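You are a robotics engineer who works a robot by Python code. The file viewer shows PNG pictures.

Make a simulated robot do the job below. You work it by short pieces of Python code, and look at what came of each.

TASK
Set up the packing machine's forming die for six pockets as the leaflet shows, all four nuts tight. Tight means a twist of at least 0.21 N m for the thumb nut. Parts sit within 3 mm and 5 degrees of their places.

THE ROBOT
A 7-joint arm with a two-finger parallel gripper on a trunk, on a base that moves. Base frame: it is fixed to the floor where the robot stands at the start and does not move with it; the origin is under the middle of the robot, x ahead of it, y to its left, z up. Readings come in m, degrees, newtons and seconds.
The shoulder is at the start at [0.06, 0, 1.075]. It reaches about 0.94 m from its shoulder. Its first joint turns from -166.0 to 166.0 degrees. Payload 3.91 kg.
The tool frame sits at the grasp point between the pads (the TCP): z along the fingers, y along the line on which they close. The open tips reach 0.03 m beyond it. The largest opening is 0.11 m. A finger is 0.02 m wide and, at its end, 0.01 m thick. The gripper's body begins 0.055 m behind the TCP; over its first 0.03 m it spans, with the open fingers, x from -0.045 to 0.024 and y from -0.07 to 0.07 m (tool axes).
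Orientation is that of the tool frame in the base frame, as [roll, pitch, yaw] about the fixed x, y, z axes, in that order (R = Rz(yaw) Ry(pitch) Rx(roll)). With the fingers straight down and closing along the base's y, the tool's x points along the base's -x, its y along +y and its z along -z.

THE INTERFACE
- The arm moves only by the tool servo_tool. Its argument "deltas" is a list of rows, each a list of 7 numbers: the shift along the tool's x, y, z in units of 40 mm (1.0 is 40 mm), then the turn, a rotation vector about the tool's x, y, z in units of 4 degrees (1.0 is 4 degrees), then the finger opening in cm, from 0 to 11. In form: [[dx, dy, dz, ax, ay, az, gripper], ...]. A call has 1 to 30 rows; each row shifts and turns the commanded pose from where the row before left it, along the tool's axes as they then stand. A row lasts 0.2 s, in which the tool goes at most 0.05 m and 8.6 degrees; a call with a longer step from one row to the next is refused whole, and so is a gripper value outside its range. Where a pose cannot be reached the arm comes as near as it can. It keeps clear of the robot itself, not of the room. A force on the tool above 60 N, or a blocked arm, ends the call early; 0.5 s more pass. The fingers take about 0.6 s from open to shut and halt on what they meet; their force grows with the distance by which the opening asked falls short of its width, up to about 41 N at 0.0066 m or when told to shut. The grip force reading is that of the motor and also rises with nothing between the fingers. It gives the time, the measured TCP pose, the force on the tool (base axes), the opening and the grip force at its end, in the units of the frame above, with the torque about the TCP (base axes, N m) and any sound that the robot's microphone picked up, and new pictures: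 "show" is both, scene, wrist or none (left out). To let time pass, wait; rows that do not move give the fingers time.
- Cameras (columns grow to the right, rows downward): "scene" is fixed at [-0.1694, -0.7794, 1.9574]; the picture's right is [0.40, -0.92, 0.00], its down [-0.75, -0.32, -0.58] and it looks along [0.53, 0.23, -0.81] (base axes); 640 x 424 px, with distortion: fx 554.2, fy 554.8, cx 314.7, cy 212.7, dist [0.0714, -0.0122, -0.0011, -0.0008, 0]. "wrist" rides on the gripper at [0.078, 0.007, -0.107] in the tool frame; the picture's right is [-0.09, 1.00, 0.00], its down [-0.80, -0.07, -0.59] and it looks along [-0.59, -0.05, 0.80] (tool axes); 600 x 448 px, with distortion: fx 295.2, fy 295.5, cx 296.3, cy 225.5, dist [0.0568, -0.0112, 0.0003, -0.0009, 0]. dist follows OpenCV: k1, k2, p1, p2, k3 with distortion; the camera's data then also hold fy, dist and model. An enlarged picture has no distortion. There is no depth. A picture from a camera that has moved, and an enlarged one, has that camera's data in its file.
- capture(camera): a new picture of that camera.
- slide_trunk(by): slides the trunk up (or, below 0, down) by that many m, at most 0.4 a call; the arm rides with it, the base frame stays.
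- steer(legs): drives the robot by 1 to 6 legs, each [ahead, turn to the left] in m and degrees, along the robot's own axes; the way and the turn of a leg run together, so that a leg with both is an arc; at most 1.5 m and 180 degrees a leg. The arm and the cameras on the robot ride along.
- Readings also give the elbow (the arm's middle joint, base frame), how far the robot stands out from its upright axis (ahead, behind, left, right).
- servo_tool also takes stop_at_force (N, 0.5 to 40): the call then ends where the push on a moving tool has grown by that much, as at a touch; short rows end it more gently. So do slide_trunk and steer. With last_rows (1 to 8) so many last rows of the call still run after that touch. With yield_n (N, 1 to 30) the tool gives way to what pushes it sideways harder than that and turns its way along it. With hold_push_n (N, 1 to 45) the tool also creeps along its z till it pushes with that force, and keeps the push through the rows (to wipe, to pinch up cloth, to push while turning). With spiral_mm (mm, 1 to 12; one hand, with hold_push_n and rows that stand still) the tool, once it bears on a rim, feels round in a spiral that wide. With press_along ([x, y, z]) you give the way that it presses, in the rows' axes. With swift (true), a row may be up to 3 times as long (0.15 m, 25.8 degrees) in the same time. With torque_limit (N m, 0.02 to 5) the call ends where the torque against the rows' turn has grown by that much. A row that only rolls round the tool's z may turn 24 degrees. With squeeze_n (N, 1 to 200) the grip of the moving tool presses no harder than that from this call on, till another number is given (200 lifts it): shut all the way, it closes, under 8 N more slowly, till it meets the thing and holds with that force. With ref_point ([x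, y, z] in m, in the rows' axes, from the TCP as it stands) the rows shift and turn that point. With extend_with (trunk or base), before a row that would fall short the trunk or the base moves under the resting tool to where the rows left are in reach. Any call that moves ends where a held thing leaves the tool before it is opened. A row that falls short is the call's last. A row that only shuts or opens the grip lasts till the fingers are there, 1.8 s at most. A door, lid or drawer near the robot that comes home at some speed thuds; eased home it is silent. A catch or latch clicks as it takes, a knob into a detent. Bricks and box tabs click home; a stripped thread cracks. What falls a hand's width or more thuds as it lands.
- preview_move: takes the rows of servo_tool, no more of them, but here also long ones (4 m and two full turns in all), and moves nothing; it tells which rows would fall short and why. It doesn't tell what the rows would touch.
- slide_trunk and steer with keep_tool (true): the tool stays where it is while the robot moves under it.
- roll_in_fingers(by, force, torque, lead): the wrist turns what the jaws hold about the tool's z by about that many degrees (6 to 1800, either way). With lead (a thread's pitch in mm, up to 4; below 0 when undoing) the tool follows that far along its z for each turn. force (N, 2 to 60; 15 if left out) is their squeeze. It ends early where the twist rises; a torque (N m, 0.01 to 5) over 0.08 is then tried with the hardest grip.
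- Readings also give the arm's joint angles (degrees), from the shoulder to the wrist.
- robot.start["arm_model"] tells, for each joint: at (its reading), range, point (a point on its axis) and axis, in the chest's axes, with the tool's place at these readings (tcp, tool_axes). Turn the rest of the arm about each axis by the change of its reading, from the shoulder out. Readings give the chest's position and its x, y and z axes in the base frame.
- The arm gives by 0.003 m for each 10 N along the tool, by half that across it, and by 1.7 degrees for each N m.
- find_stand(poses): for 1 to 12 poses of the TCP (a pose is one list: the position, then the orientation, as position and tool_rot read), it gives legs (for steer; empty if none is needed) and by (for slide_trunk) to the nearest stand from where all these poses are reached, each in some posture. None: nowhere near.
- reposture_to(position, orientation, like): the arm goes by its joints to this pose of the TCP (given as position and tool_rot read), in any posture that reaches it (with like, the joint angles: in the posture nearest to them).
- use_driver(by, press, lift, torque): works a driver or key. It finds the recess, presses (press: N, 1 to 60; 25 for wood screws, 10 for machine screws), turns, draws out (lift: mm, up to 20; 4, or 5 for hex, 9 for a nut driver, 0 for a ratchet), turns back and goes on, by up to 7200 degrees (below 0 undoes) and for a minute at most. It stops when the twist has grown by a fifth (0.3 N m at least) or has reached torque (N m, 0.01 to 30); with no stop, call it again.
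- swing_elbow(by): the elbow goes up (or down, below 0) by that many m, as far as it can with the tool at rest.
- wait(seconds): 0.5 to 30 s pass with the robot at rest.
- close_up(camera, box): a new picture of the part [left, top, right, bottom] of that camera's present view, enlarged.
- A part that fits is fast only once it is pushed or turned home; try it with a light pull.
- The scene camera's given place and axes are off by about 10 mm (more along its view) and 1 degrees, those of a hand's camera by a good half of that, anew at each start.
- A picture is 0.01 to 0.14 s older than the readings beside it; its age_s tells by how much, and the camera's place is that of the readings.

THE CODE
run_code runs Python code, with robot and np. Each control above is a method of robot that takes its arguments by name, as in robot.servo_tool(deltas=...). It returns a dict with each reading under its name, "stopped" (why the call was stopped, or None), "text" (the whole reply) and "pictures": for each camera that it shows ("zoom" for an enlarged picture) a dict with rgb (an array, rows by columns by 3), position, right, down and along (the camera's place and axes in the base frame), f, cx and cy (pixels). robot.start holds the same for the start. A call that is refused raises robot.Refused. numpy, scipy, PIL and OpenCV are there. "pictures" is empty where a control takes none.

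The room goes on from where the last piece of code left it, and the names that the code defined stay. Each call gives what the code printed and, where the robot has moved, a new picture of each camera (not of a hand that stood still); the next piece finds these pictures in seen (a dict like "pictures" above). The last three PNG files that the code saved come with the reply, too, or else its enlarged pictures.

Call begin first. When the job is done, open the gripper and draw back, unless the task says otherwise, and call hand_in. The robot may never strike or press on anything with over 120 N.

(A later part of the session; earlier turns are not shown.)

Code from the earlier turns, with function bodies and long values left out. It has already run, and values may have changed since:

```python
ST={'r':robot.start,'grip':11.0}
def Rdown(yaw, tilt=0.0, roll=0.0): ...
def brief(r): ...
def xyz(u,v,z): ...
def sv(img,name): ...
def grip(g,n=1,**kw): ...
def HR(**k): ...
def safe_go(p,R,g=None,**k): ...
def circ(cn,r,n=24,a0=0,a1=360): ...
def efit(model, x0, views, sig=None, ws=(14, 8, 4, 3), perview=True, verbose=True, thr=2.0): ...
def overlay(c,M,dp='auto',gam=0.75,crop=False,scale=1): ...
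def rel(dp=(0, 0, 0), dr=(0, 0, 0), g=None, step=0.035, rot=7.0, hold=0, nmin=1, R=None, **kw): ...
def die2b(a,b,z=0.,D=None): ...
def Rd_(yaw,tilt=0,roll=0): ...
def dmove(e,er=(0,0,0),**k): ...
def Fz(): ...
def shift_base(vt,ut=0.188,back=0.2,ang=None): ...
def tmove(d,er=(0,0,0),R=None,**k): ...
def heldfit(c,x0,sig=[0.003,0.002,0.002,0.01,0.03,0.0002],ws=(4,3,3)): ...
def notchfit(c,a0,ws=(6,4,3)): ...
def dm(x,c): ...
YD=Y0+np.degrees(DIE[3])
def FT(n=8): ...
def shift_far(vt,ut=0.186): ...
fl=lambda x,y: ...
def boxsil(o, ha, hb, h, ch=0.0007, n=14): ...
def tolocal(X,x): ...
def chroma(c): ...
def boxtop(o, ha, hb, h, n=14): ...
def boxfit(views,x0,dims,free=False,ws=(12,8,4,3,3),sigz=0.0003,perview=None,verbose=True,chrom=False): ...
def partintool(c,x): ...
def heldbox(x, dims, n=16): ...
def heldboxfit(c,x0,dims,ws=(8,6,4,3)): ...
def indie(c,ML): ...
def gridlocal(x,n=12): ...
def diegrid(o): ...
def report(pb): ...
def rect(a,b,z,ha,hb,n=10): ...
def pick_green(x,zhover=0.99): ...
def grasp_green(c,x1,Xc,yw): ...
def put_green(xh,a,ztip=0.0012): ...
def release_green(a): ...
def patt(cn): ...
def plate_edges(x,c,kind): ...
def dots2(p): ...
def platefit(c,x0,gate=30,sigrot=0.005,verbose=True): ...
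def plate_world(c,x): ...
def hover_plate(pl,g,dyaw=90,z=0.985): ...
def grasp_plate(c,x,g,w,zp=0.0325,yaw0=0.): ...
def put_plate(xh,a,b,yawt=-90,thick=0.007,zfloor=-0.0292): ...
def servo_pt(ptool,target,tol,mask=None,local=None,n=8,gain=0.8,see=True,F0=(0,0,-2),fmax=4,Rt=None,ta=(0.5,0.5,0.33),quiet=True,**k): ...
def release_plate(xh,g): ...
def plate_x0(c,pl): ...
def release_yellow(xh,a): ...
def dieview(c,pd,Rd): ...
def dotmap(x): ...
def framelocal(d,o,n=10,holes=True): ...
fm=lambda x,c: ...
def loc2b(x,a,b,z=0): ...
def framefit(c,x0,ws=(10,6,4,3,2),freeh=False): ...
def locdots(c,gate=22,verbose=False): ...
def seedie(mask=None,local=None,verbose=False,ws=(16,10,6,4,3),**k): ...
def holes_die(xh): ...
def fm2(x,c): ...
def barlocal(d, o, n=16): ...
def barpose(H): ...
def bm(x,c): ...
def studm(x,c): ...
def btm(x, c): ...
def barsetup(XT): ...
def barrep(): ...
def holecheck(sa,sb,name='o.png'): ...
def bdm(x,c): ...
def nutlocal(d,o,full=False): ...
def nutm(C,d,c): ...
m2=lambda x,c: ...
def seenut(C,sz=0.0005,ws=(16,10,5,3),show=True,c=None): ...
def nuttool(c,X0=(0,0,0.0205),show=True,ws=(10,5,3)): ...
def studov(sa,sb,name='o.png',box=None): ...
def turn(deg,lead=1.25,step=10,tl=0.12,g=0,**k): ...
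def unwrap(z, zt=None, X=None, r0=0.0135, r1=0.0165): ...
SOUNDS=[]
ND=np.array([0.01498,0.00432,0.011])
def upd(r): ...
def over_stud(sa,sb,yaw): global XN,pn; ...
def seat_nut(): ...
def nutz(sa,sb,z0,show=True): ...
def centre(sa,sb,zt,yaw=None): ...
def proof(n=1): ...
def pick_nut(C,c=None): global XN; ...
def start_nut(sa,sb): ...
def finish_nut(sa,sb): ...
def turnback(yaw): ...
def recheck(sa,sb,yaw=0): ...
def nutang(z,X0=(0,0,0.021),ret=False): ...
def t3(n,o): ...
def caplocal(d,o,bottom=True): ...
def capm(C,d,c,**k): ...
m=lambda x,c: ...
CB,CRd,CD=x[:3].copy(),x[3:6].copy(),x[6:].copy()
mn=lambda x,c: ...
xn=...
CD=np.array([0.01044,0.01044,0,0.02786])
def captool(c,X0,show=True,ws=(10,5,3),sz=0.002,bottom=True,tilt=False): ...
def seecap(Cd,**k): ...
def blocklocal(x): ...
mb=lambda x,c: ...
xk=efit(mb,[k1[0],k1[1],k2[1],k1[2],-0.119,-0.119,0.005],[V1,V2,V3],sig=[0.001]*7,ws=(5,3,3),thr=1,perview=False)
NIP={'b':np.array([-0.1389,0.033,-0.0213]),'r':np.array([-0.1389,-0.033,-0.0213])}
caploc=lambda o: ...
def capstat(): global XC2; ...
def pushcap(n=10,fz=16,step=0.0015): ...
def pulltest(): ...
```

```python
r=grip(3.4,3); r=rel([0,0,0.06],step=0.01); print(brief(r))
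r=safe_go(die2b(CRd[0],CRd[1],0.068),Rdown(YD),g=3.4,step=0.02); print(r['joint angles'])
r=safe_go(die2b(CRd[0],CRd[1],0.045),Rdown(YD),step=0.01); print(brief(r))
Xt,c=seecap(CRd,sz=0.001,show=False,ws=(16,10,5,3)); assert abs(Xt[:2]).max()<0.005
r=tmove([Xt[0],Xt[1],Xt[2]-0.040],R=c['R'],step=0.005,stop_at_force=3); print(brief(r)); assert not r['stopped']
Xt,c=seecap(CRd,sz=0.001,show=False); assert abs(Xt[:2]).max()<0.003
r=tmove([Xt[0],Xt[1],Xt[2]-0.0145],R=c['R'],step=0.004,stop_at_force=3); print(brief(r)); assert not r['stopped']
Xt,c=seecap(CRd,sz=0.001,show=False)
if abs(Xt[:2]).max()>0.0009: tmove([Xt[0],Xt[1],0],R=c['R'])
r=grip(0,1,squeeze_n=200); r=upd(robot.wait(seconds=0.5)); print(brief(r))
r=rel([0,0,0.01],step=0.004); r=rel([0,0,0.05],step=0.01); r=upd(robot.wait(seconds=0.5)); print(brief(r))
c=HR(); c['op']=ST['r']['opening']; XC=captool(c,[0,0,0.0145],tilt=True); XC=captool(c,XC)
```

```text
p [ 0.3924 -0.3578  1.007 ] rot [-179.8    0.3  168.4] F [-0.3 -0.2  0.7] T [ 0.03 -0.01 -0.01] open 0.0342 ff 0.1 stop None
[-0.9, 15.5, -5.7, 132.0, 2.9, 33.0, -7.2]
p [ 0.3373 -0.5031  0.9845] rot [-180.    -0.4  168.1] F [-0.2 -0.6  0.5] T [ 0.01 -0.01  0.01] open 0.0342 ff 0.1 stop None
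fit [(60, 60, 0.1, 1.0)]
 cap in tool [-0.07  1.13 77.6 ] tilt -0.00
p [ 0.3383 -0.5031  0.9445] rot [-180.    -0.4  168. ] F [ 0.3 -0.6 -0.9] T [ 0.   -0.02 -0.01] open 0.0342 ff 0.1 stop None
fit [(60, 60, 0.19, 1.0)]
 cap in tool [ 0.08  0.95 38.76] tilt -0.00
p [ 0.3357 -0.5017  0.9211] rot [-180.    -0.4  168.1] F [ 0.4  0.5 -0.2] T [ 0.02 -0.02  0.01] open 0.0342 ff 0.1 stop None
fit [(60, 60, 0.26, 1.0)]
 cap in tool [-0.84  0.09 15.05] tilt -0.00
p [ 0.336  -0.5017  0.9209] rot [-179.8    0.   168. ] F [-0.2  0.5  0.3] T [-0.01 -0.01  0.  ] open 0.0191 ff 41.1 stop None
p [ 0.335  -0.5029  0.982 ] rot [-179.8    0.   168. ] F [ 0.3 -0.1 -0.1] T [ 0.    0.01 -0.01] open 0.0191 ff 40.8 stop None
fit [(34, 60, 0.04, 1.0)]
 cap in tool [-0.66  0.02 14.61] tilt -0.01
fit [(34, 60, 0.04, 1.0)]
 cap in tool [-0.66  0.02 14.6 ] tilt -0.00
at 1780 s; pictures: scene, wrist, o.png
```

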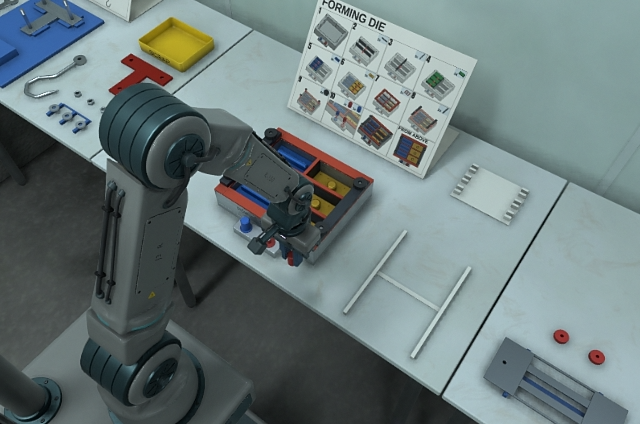

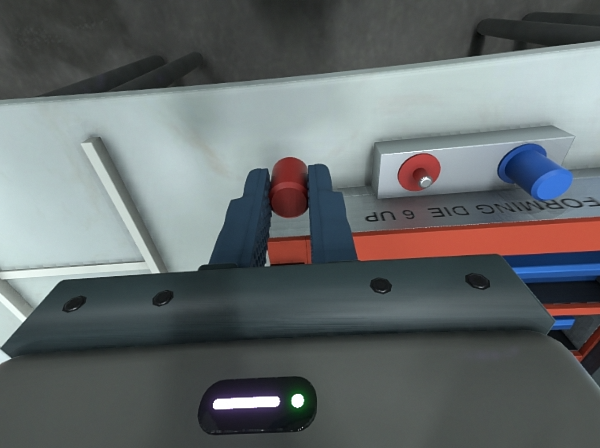

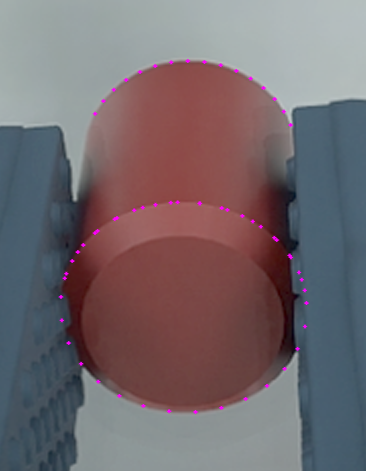

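```python
LOCM=np.vstack([mb(xk,None),circ((xn[0],xn[1],xn[4]),xn[6],24,130,320),circ((xn[2],xn[3],xn[4]),xn[6],36)])
LOCM=LOCM[~((LOCM[:,1]>0.03)&(LOCM[:,0]>-0.145)&(LOCM[:,2]<-0.03))]
CMASK=([-0.013,-0.012,0.011],[0.012,0.012,0.0435])
pc=XC+[0,0,CD[3]]
r=safe_go(die2b(-0.140,-0.033,0.043),Rdown(YD),step=0.012); upd(robot.wait(seconds=0.5))
seedie(CMASK,caploc,True,ws=(12,8,4,3)); report(pc)
ok=servo_pt(pc,NIP['r']+[0,0,0.004],[0.0004,0.0004,0.001],mask=CMASK,local=caploc,Rt=Rd_(180),ta=(0.4,0.4,3),see=False,n=12,quiet=True,F0=(0,0,0),ws=(12,8,4,3)); q=report(pc)
sv(overlay(ST['c'],ST['c']['M'],dp=None,gam=0.7),'a.png')
assert abs(q[:2]-NIP['r'][:2]).max()<0.0009
r=dmove([0,0,-0.016],step=0.001,stop_at_force=4); print(brief(r)); q=capstat(); print(FT(3))
```

```text
fit [(114, 155, 0.16, 1.0)]
 off [ 0.4151  0.5512 -0.5461] [-0.0004 -0.0048  0.1045] tool in die [-138.5667  -32.7098   42.3221] [-179.93   -0.07  179.72]
part [-137.96  -32.75   -0.14] tool z 42.32 rot [  0.07  -0.07 179.72] F [0.4, 0.4, -0.6] T [-0.02, 0.01, 0.01]
3 err [ 0.34  0.2  -0.34] rot [ 0.11 -0.14  0.32] F [0.2, -0.2, -0.5] off [-0.1  0.6  0.7]
part [-139.24  -33.2   -16.96] tool z 25.5 rot [  0.11  -0.14 179.68] F [0.2, -0.2, -0.5] T [0.01, -0.03, 0.04]
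p [ 0.3785 -0.4249  0.9571] rot [-179.9    0.   168. ] F [-0.1  1.4  0.9] T [ 0.03 -0.03  0.02] open 0.0191 ff 41.0 stop stopped in row 9: the force on the tool changed by as much as was asked; the commanded pose now lies on the row's line, as far along as the tool got
fit [(34, 60, 0.09, 0.97)]
 cap in tool [-0.45  0.04 14.24] tilt 0.00
part [-139.24  -33.63  -22.71] tool z 19.39 rot [  0.08  -0.08 179.68] F [0.1, 0.0, 0.2] T [0.03, 0.01, 0.01]
(array([0.1983, 0.5181, 0.3333]), array([ 0.0058,  0.0046, -0.0033]))
at 1790 s; pictures: scene, wrist, a.png
```

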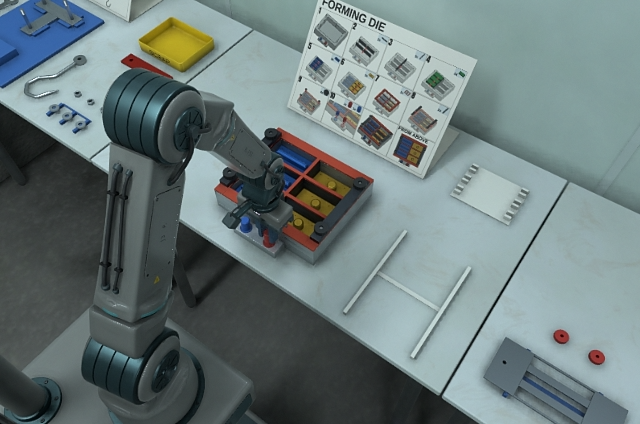

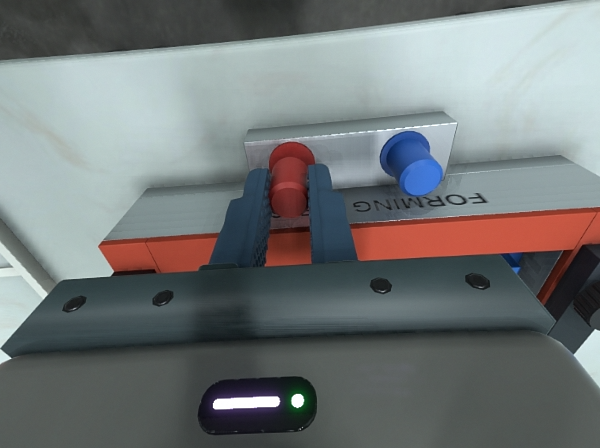

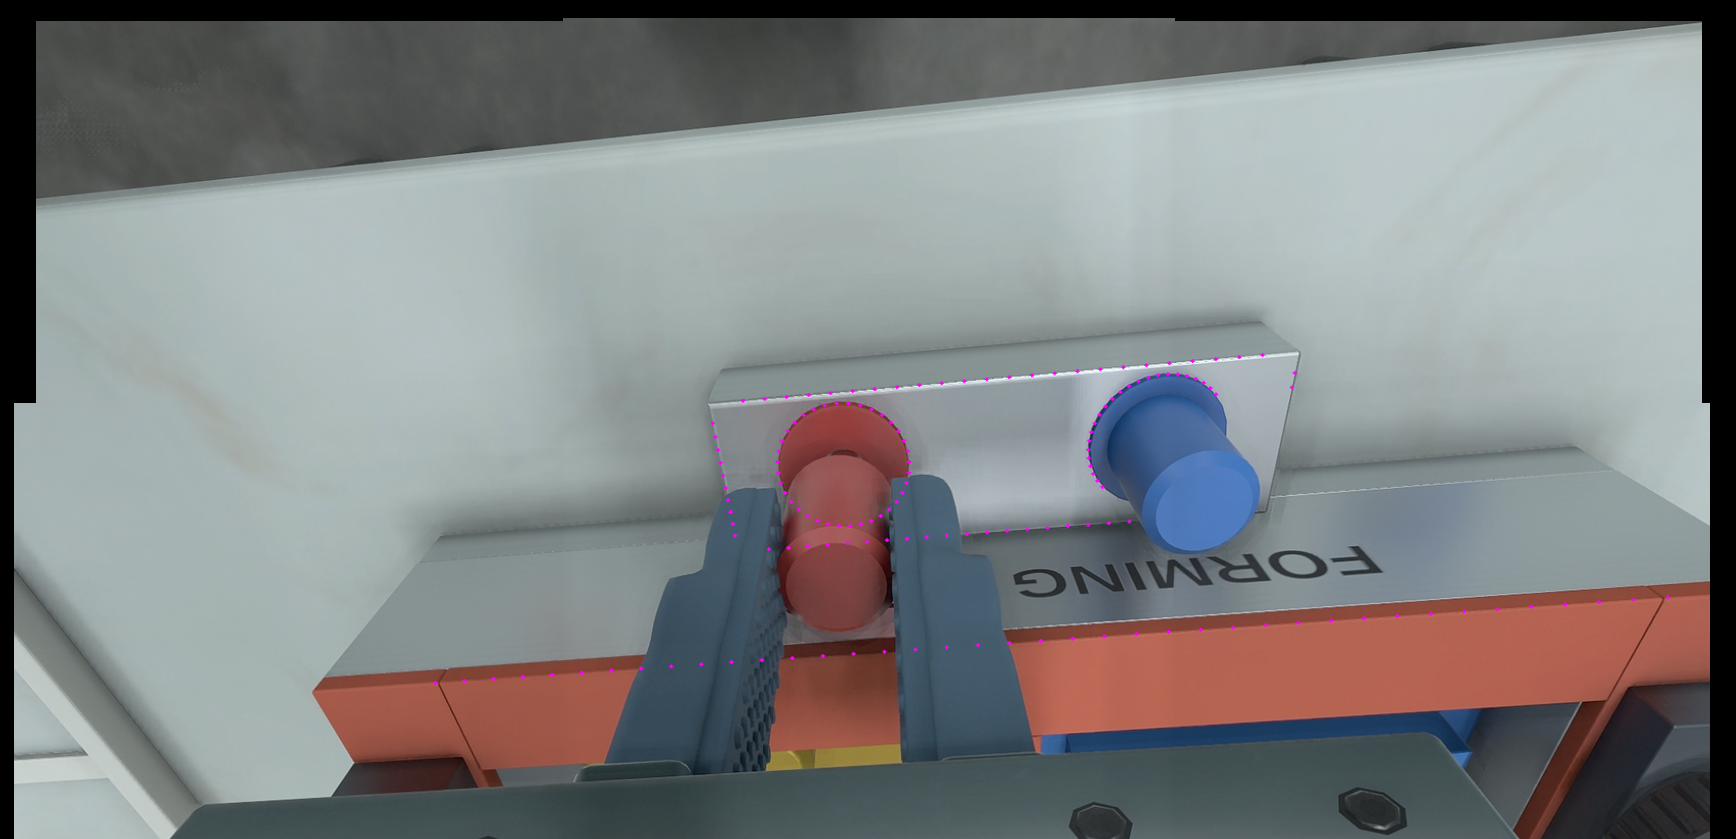

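```python
dmove([0.0003,0.0006,0],step=0.001); q=capstat()
pushcap(16,13); print(SOUNDS[1:])
```

```text
fit [(34, 60, 0.07, 1.0)]
 cap in tool [-0.46  0.04 14.25] tilt 0.00
part [-138.39  -33.06  -22.77] tool z 19.34 rot [  0.11  -0.11 179.68] F [-0.1, -0.7, 0.6] T [0.04, 0.0, 0.01]
fit [(34, 60, 0.08, 0.97)]
 cap in tool [-0.44  0.04 14.21] tilt 0.00
part [-139.19  -33.42  -24.35] tool z 17.72 rot [  0.07  -0.09 179.7 ] F [0.0, -0.7, 0.4] T [-0.01, 0.01, 0.0]
   F -0.9 [0.6 0.1 0.1] [ 0.03  0.02 -0.01]
fit [(34, 60, 0.09, 0.97)]
 cap in tool [-0.45  0.03 14.23] tilt 0.00
part [-139.12  -33.29  -25.47] tool z 16.63 rot [  0.12  -0.11 179.68] F [-0.6, 0.2, -0.4] T [0.02, 0.02, 0.02]
   F -0.1 [-0.  -0.5 -0.1] [-0.02  0.01  0.  ]
fit [(34, 60, 0.08, 1.0)]
 cap in tool [-0.49  0.03 14.31] tilt 0.00
part [-138.98  -33.19  -27.85] tool z 14.32 rot [  0.09  -0.09 179.7 ] F [0.1, -0.2, 0.6] T [-0.02, 0.0, 0.0]
   F -0.4 [ 0.4 -0.2 -0.2] [-0.    0.01 -0.02]
fit [(34, 60, 0.11, 1.0)]
 cap in tool [-0.49  0.03 14.31] tilt 0.00
part [-138.65  -33.41  -29.01] tool z 13.15 rot [  0.07  -0.15 179.7 ] F [0.2, 0.3, -0.3] T [-0.02, 0.03, -0.04]
   F -0.5 [-0.3 -0.   0.2] [-0.    0.01  0.  ]
fit [(34, 60, 0.09, 0.97)]
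 cap in tool [-0.46  0.05 14.21] tilt -0.00
part [-138.66  -33.31  -30.01] tool z 12.06 rot [  0.08  -0.11 179.69] F [-0.3, 0.3, 0.2] T [0.01, -0.02, -0.02]
   F 0.1 [ 0.4 -0.2  0.6] [-0.01 -0.01  0.02]
fit [(34, 60, 0.07, 1.0)]
 cap in tool [-0.56  0.03 14.4 ] tilt -0.00
part [-138.52  -33.24  -31.34] tool z 10.92 rot [  0.08  -0.13 179.68] F [0.8, 1.1, -0.4] T [-0.02, 0.0, -0.01]
   F 1.3 [-0.6  0.1  0.2] [ 0.01 -0.02 -0.01]
fit [(34, 60, 0.12, 0.94)]
 cap in tool [-0.66  0.04 14.58] tilt -0.00
part [-139.03  -33.5   -32.87] tool z 9.57 rot [  0.06  -0.14 179.68] F [0.9, 0.2, 0.3] T [0.01, 0.01, -0.04]
   F 0.7 [ 0.1  0.6 -0.2] [ 0.02 -0.02  0.02]
fit [(34, 60, 0.15, 0.97)]
 cap in tool [-0.45  0.05 14.24] tilt 0.00
part [-139.21  -33.39  -33.6 ] tool z 8.5 rot [  0.12  -0.14 179.66] F [-0.2, 0.4, -0.3] T [0.0, -0.01, -0.02]
   F -0.2 [-0.1 -0.2  0.3] [-0.   -0.   -0.02]
EXTRA {'heard': 'snap'}
fit [(34, 60, 0.11, 0.97)]
 cap in tool [-0.47  0.04 14.26] tilt 0.00
part [-139.01  -32.99  -34.48] tool z 7.64 rot [  0.07  -0.09 179.69] F [0.8, 0.9, 3.6] T [-0.01, 0.01, 0.0]
   F 0.6 [-0.6  0.3  2.9] [ 0.02 -0.02  0.  ]
fit [(34, 60, 0.12, 0.97)]
 cap in tool [-0.48  0.03 14.29] tilt 0.00
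part [-139.01  -32.99  -34.5 ] tool z 7.65 rot [  0.08  -0.08 179.68] F [-0.4, 0.4, 5.5] T [0.0, 0.01, 0.0]
   F 6.5 [-0.3  0.4  5.8] [-0.01  0.04 -0.02]
fit [(34, 60, 0.1, 0.97)]
 cap in tool [-0.48  0.04 14.28] tilt 0.00
part [-139.01  -32.99  -34.5 ] tool z 7.64 rot [  0.06  -0.03 179.69] F [-0.5, -0.4, 11.2] T [0.02, 0.07, -0.03]
   F 12.0 [-1.  -0.  10.4] [-0.    0.04  0.  ]
fit [(34, 60, 0.19, 0.97)]
 cap in tool [-0.4   0.04 14.1 ] tilt 0.00
part [-139.05  -32.96  -34.38] tool z 7.58 rot [ -0.07   0.03 179.67] F [0.2, 2.3, 12.8] T [0.07, 0.02, -0.04]
   F 13.7 [-0.7  2.2 14. ] [ 0.04  0.03 -0.04]
[(1740.2, {'heard': 'snap'}), (1810.3, {'heard': 'snap'})]
at 1818 s; pictures: scene, wrist, o.png
```

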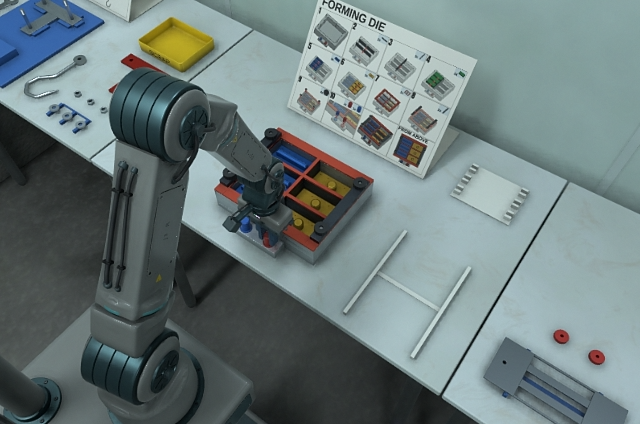

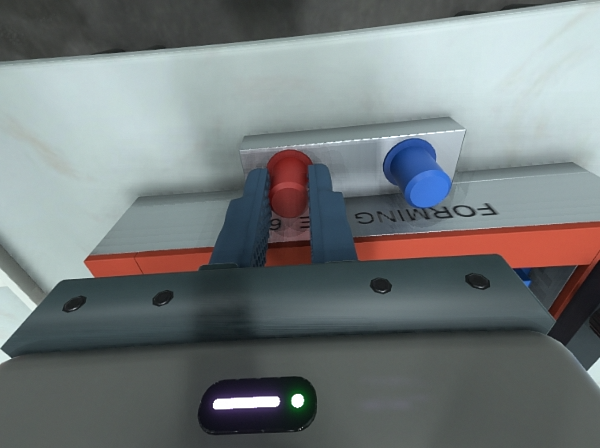

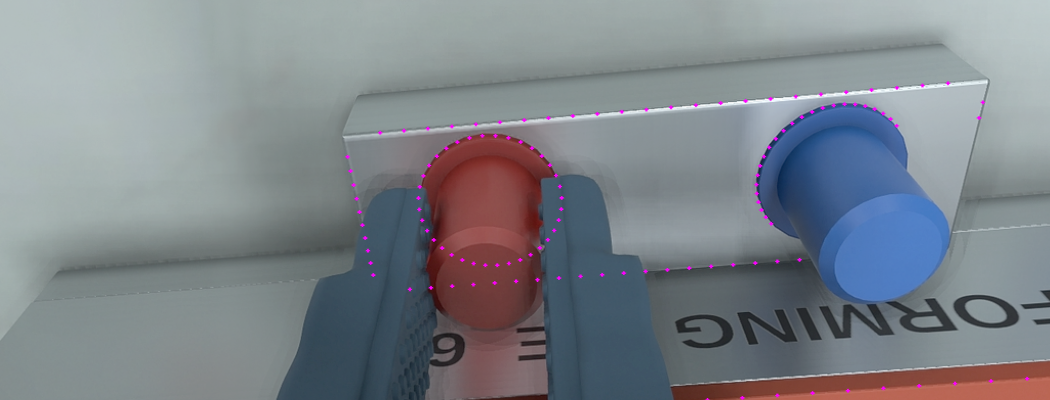

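```python
pulltest()
r=grip(3.6,3); r=rel([0,0,0.08],step=0.01); print(brief(r))
r=safe_go(die2b(-0.075,0.0,0.20),Rdown(YD),g=9.0,step=0.02); upd(robot.wait(seconds=0.5))
seedie(None,'dots',True); VA=ST['v']; sv(VA['rgb'],'a.png')
r=safe_go(die2b(0.03,0.0,0.20),Rdown(YD),step=0.02); upd(robot.wait(seconds=0.5))
seedie(None,'dots',True); VB=ST['v']; sv(VB['rgb'],'b.png'); print(SOUNDS[1:])
```

```text
fit [(34, 60, 0.19, 0.97)]
 cap in tool [-0.41  0.02 14.11] tilt 0.00
part [-139.05  -32.96  -34.37] tool z 7.6 rot [  0.04  -0.04 179.66] F [-1.0, -1.0, 8.6] T [0.0, 0.0, -0.02]
   F [-0.7  0.2  8.1]
fit [(34, 60, 0.1, 0.97)]
 cap in tool [-0.45  0.03 14.24] tilt 0.00
part [-139.03  -32.91  -34.51] tool z 7.59 rot [ -0.07  -0.14 179.72] F [-0.8, -0.3, -0.2] T [0.08, -0.04, 0.01]
   F [-0.8 -0.7 -0.2]
fit [(34, 60, 0.1, 0.97)]
 cap in tool [-0.46  0.03 14.26] tilt 0.00
part [-139.02  -32.92  -34.53] tool z 7.59 rot [ -0.07  -0.14 179.72] F [-0.7, -1.0, 0.3] T [0.05, 0.01, 0.03]
   F [-0.3 -1.1  0.2]
fit [(34, 60, 0.1, 0.97)]
 cap in tool [-0.47  0.02 14.28] tilt 0.00
part [-139.02  -32.92  -34.53] tool z 7.61 rot [ -0.    -0.17 179.72] F [-1.8, -0.8, -2.9] T [0.06, 0.02, -0.02]
   F [-0.7 -0.3 -3.1]
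(array([ 0.0699, -1.3134, -2.55  ]), array([0.0606, 0.028 , 0.015 ]))
p [ 0.3782 -0.424   1.026 ] rot [179.9  -0.1 168. ] F [-0.3  1.1  0. ] T [-0.02 -0.03  0.  ] open 0.0362 ff 0.1 stop None
 dots (21, 0.05) off [ 0.72  0.51 -0.14] [-0.   -0.06 -0.08] tool [-75.2   -0.39 199.74] [ 179.96   -0.04 -179.66]
 dots (27, 0.06) off [ 0.31 -0.58 -0.63] [ 0.02 -0.06 -0.03] tool [ 30.47  -0.28 198.64] [-180.     -0.16  179.85]
[(1740.2, {'heard': 'snap'}), (1810.3, {'heard': 'snap'})]
at 1839 s; pictures: scene, wrist, a.png, b.png
```

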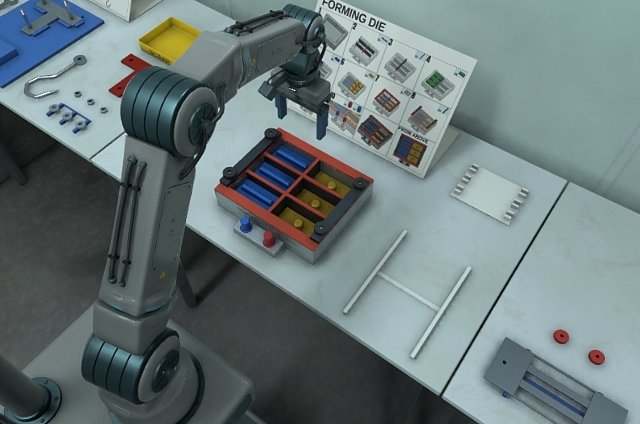

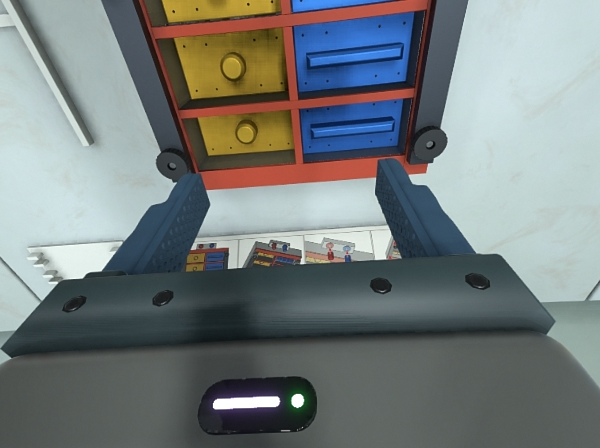

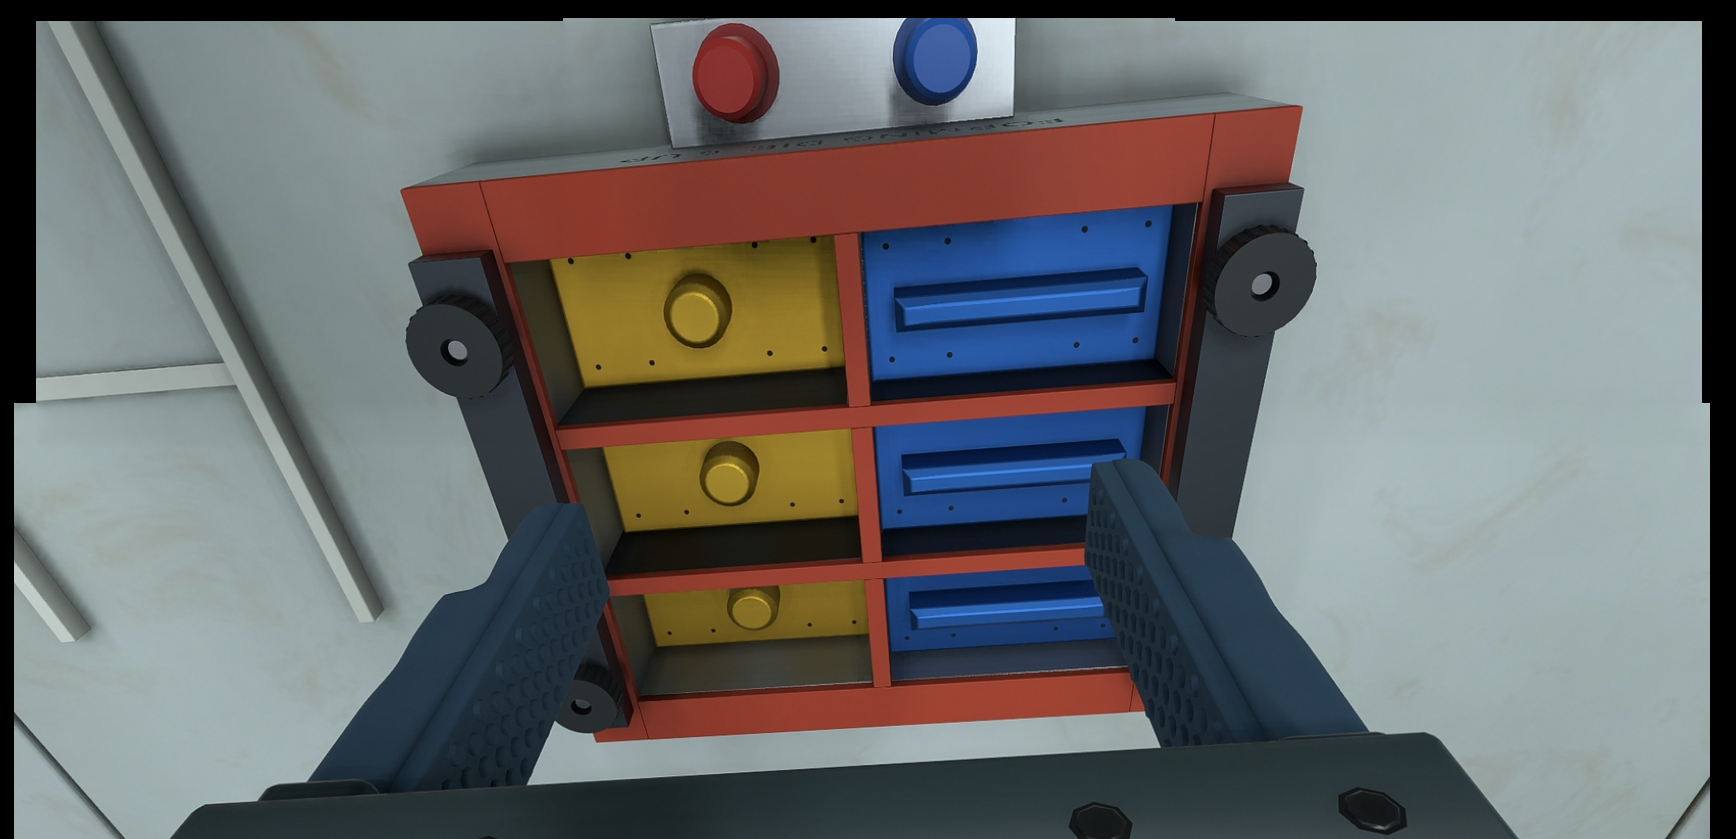

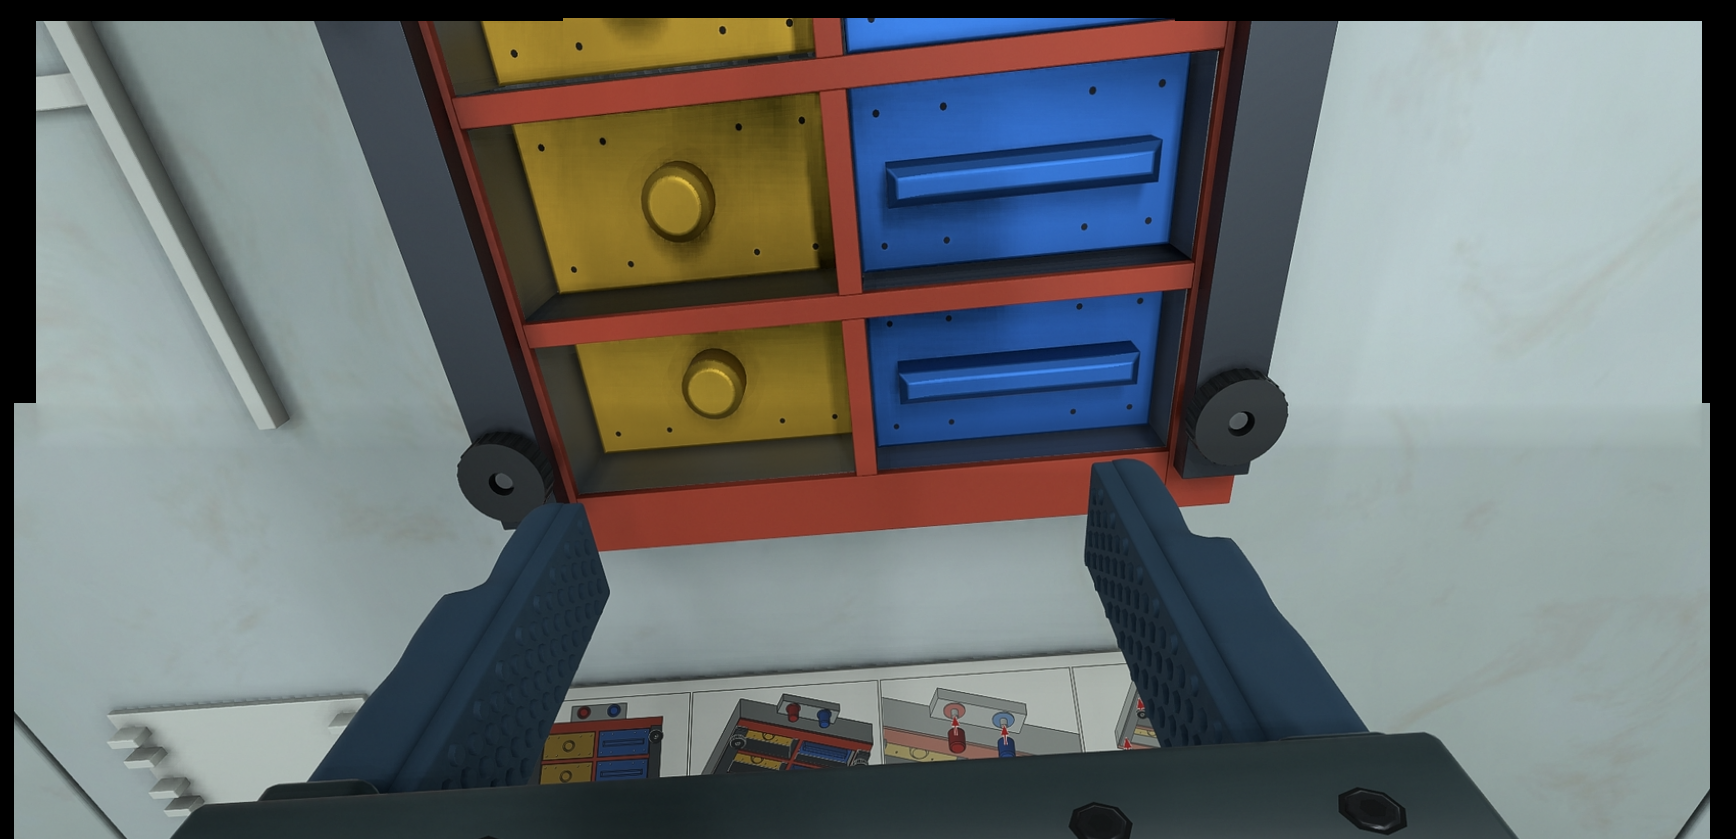

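```python
for v,sa in((VA,-1),(VB,1)):
    for sb in(-1,1):
        x=efit(lambda x,c: nutm(x,ND,c),[sa*0.075,sb*0.128,0.0307],[v],sig=[0.0001,0.0001,0.003],ws=(5,3),thr=0.8,perview=False,verbose=False); print('nut',np.round(x*1000,1))
r=safe_go(die2b(-0.17,0.0,0.16),Rdown(YD),step=0.02); upd(robot.wait(seconds=0.5))
seedie(None,caploc,True,ws=(12,8,4,3)); v=dieview(ST['c'],ST['pd'],ST['Rd'])
for b in(0.033,-0.033):
    x=efit(lambda x,c: capm(x,CD,c),[-0.139,b,-0.007],[v],sig=[0.001,0.001,0.003],ws=(6,4,3),thr=0.8,perview=False,verbose=False); print('cap shoulder',np.round(x*1000,1))
r=safe_go(xyz(0.40,-0.20,1.20),Rdown(YD),step=0.025)
r=safe_go(xyz(0.36,0.0,1.22),Rdown(YD+35),g=10,step=0.025); r=upd(robot.wait(seconds=2)); print(brief(r),SOUNDS[1:])
s=robot.capture(camera='scene')['pictures']['scene']['rgb']
sv(np.hstack([robot.start['pictures']['scene']['rgb'],s]),'cmp.png')
sv(robot.close_up(camera='scene',box=[200,110,400,290])['pictures']['zoom']['rgb'],'die.png')
```

```text
nut [ -74.9 -127.9   30.7]
nut [-75.  128.   30.6]
nut [  75.1 -127.9   30.5]
nut [ 75.  128.   30.5]
fit [(135, 155, 0.16, 0.99)]
 off [0.1127 0.5037 0.1675] [0.0099 0.0494 0.0521] tool in die [-171.5086    0.7164  160.8129] [-179.99    0.27  179.79]
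cap shoulder [-138.8   32.9   -6.9]
cap shoulder [-138.8  -33.1   -7. ]
p [ 0.3501 -0.0752  1.2215] rot [ 180.    -0.3 -156.8] F [-0.3  0.2 -0.1] T [-0.03  0.04 -0.03] open 0.0996 ff 0.1 stop None [(1740.2, {'heard': 'snap'}), (1810.3, {'heard': 'snap'})]
at 1849 s; pictures: scene, wrist, cmp.png, die.png
```

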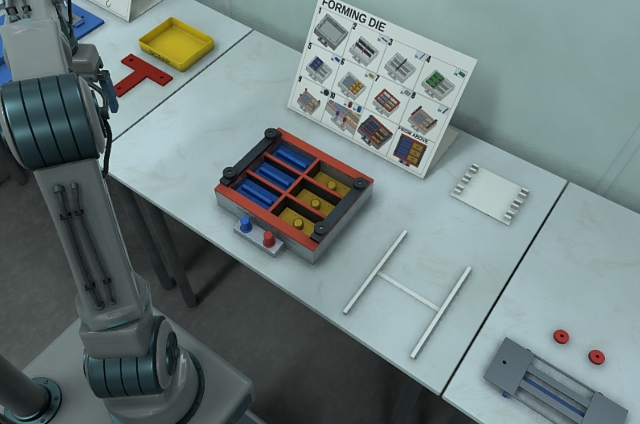

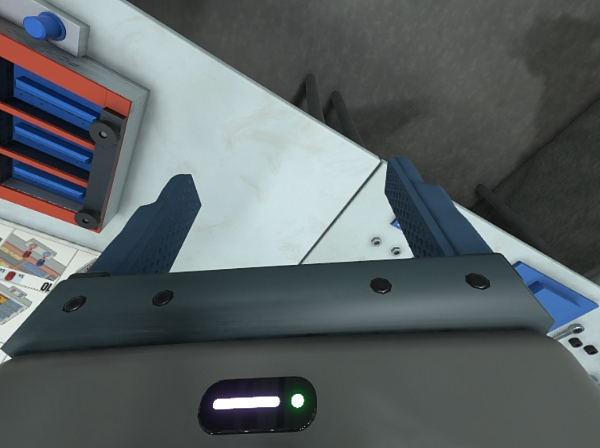

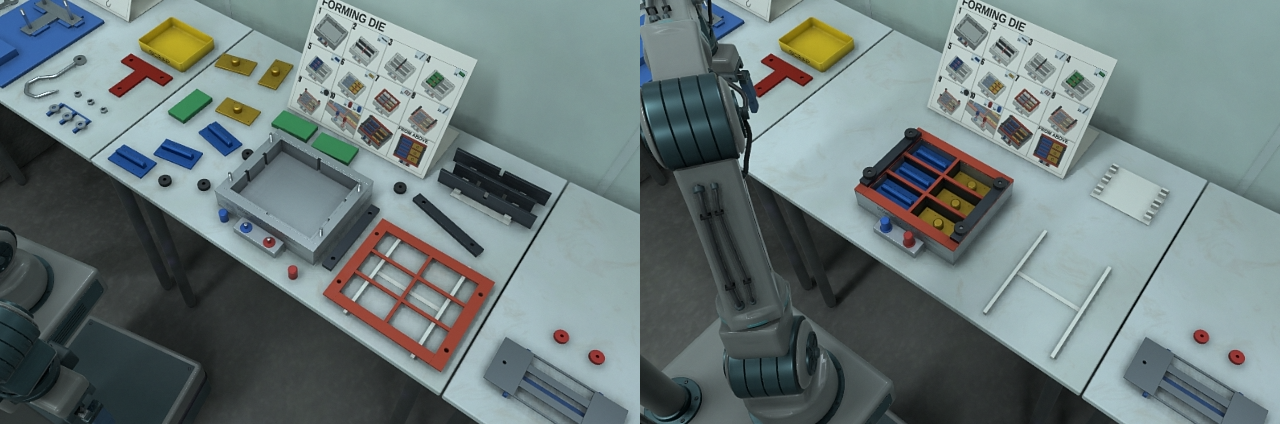

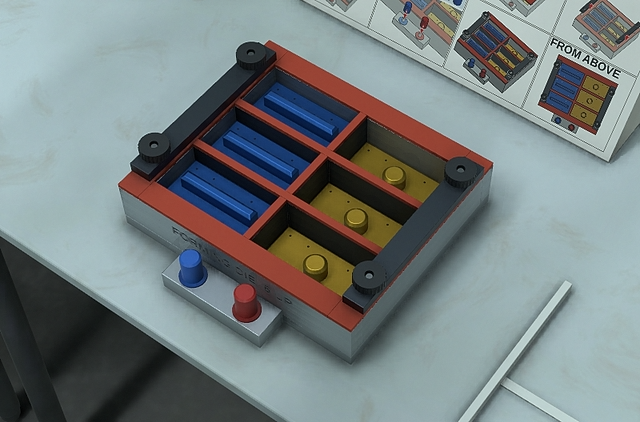

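Request:
hand_in()

```text
Handed in.
```

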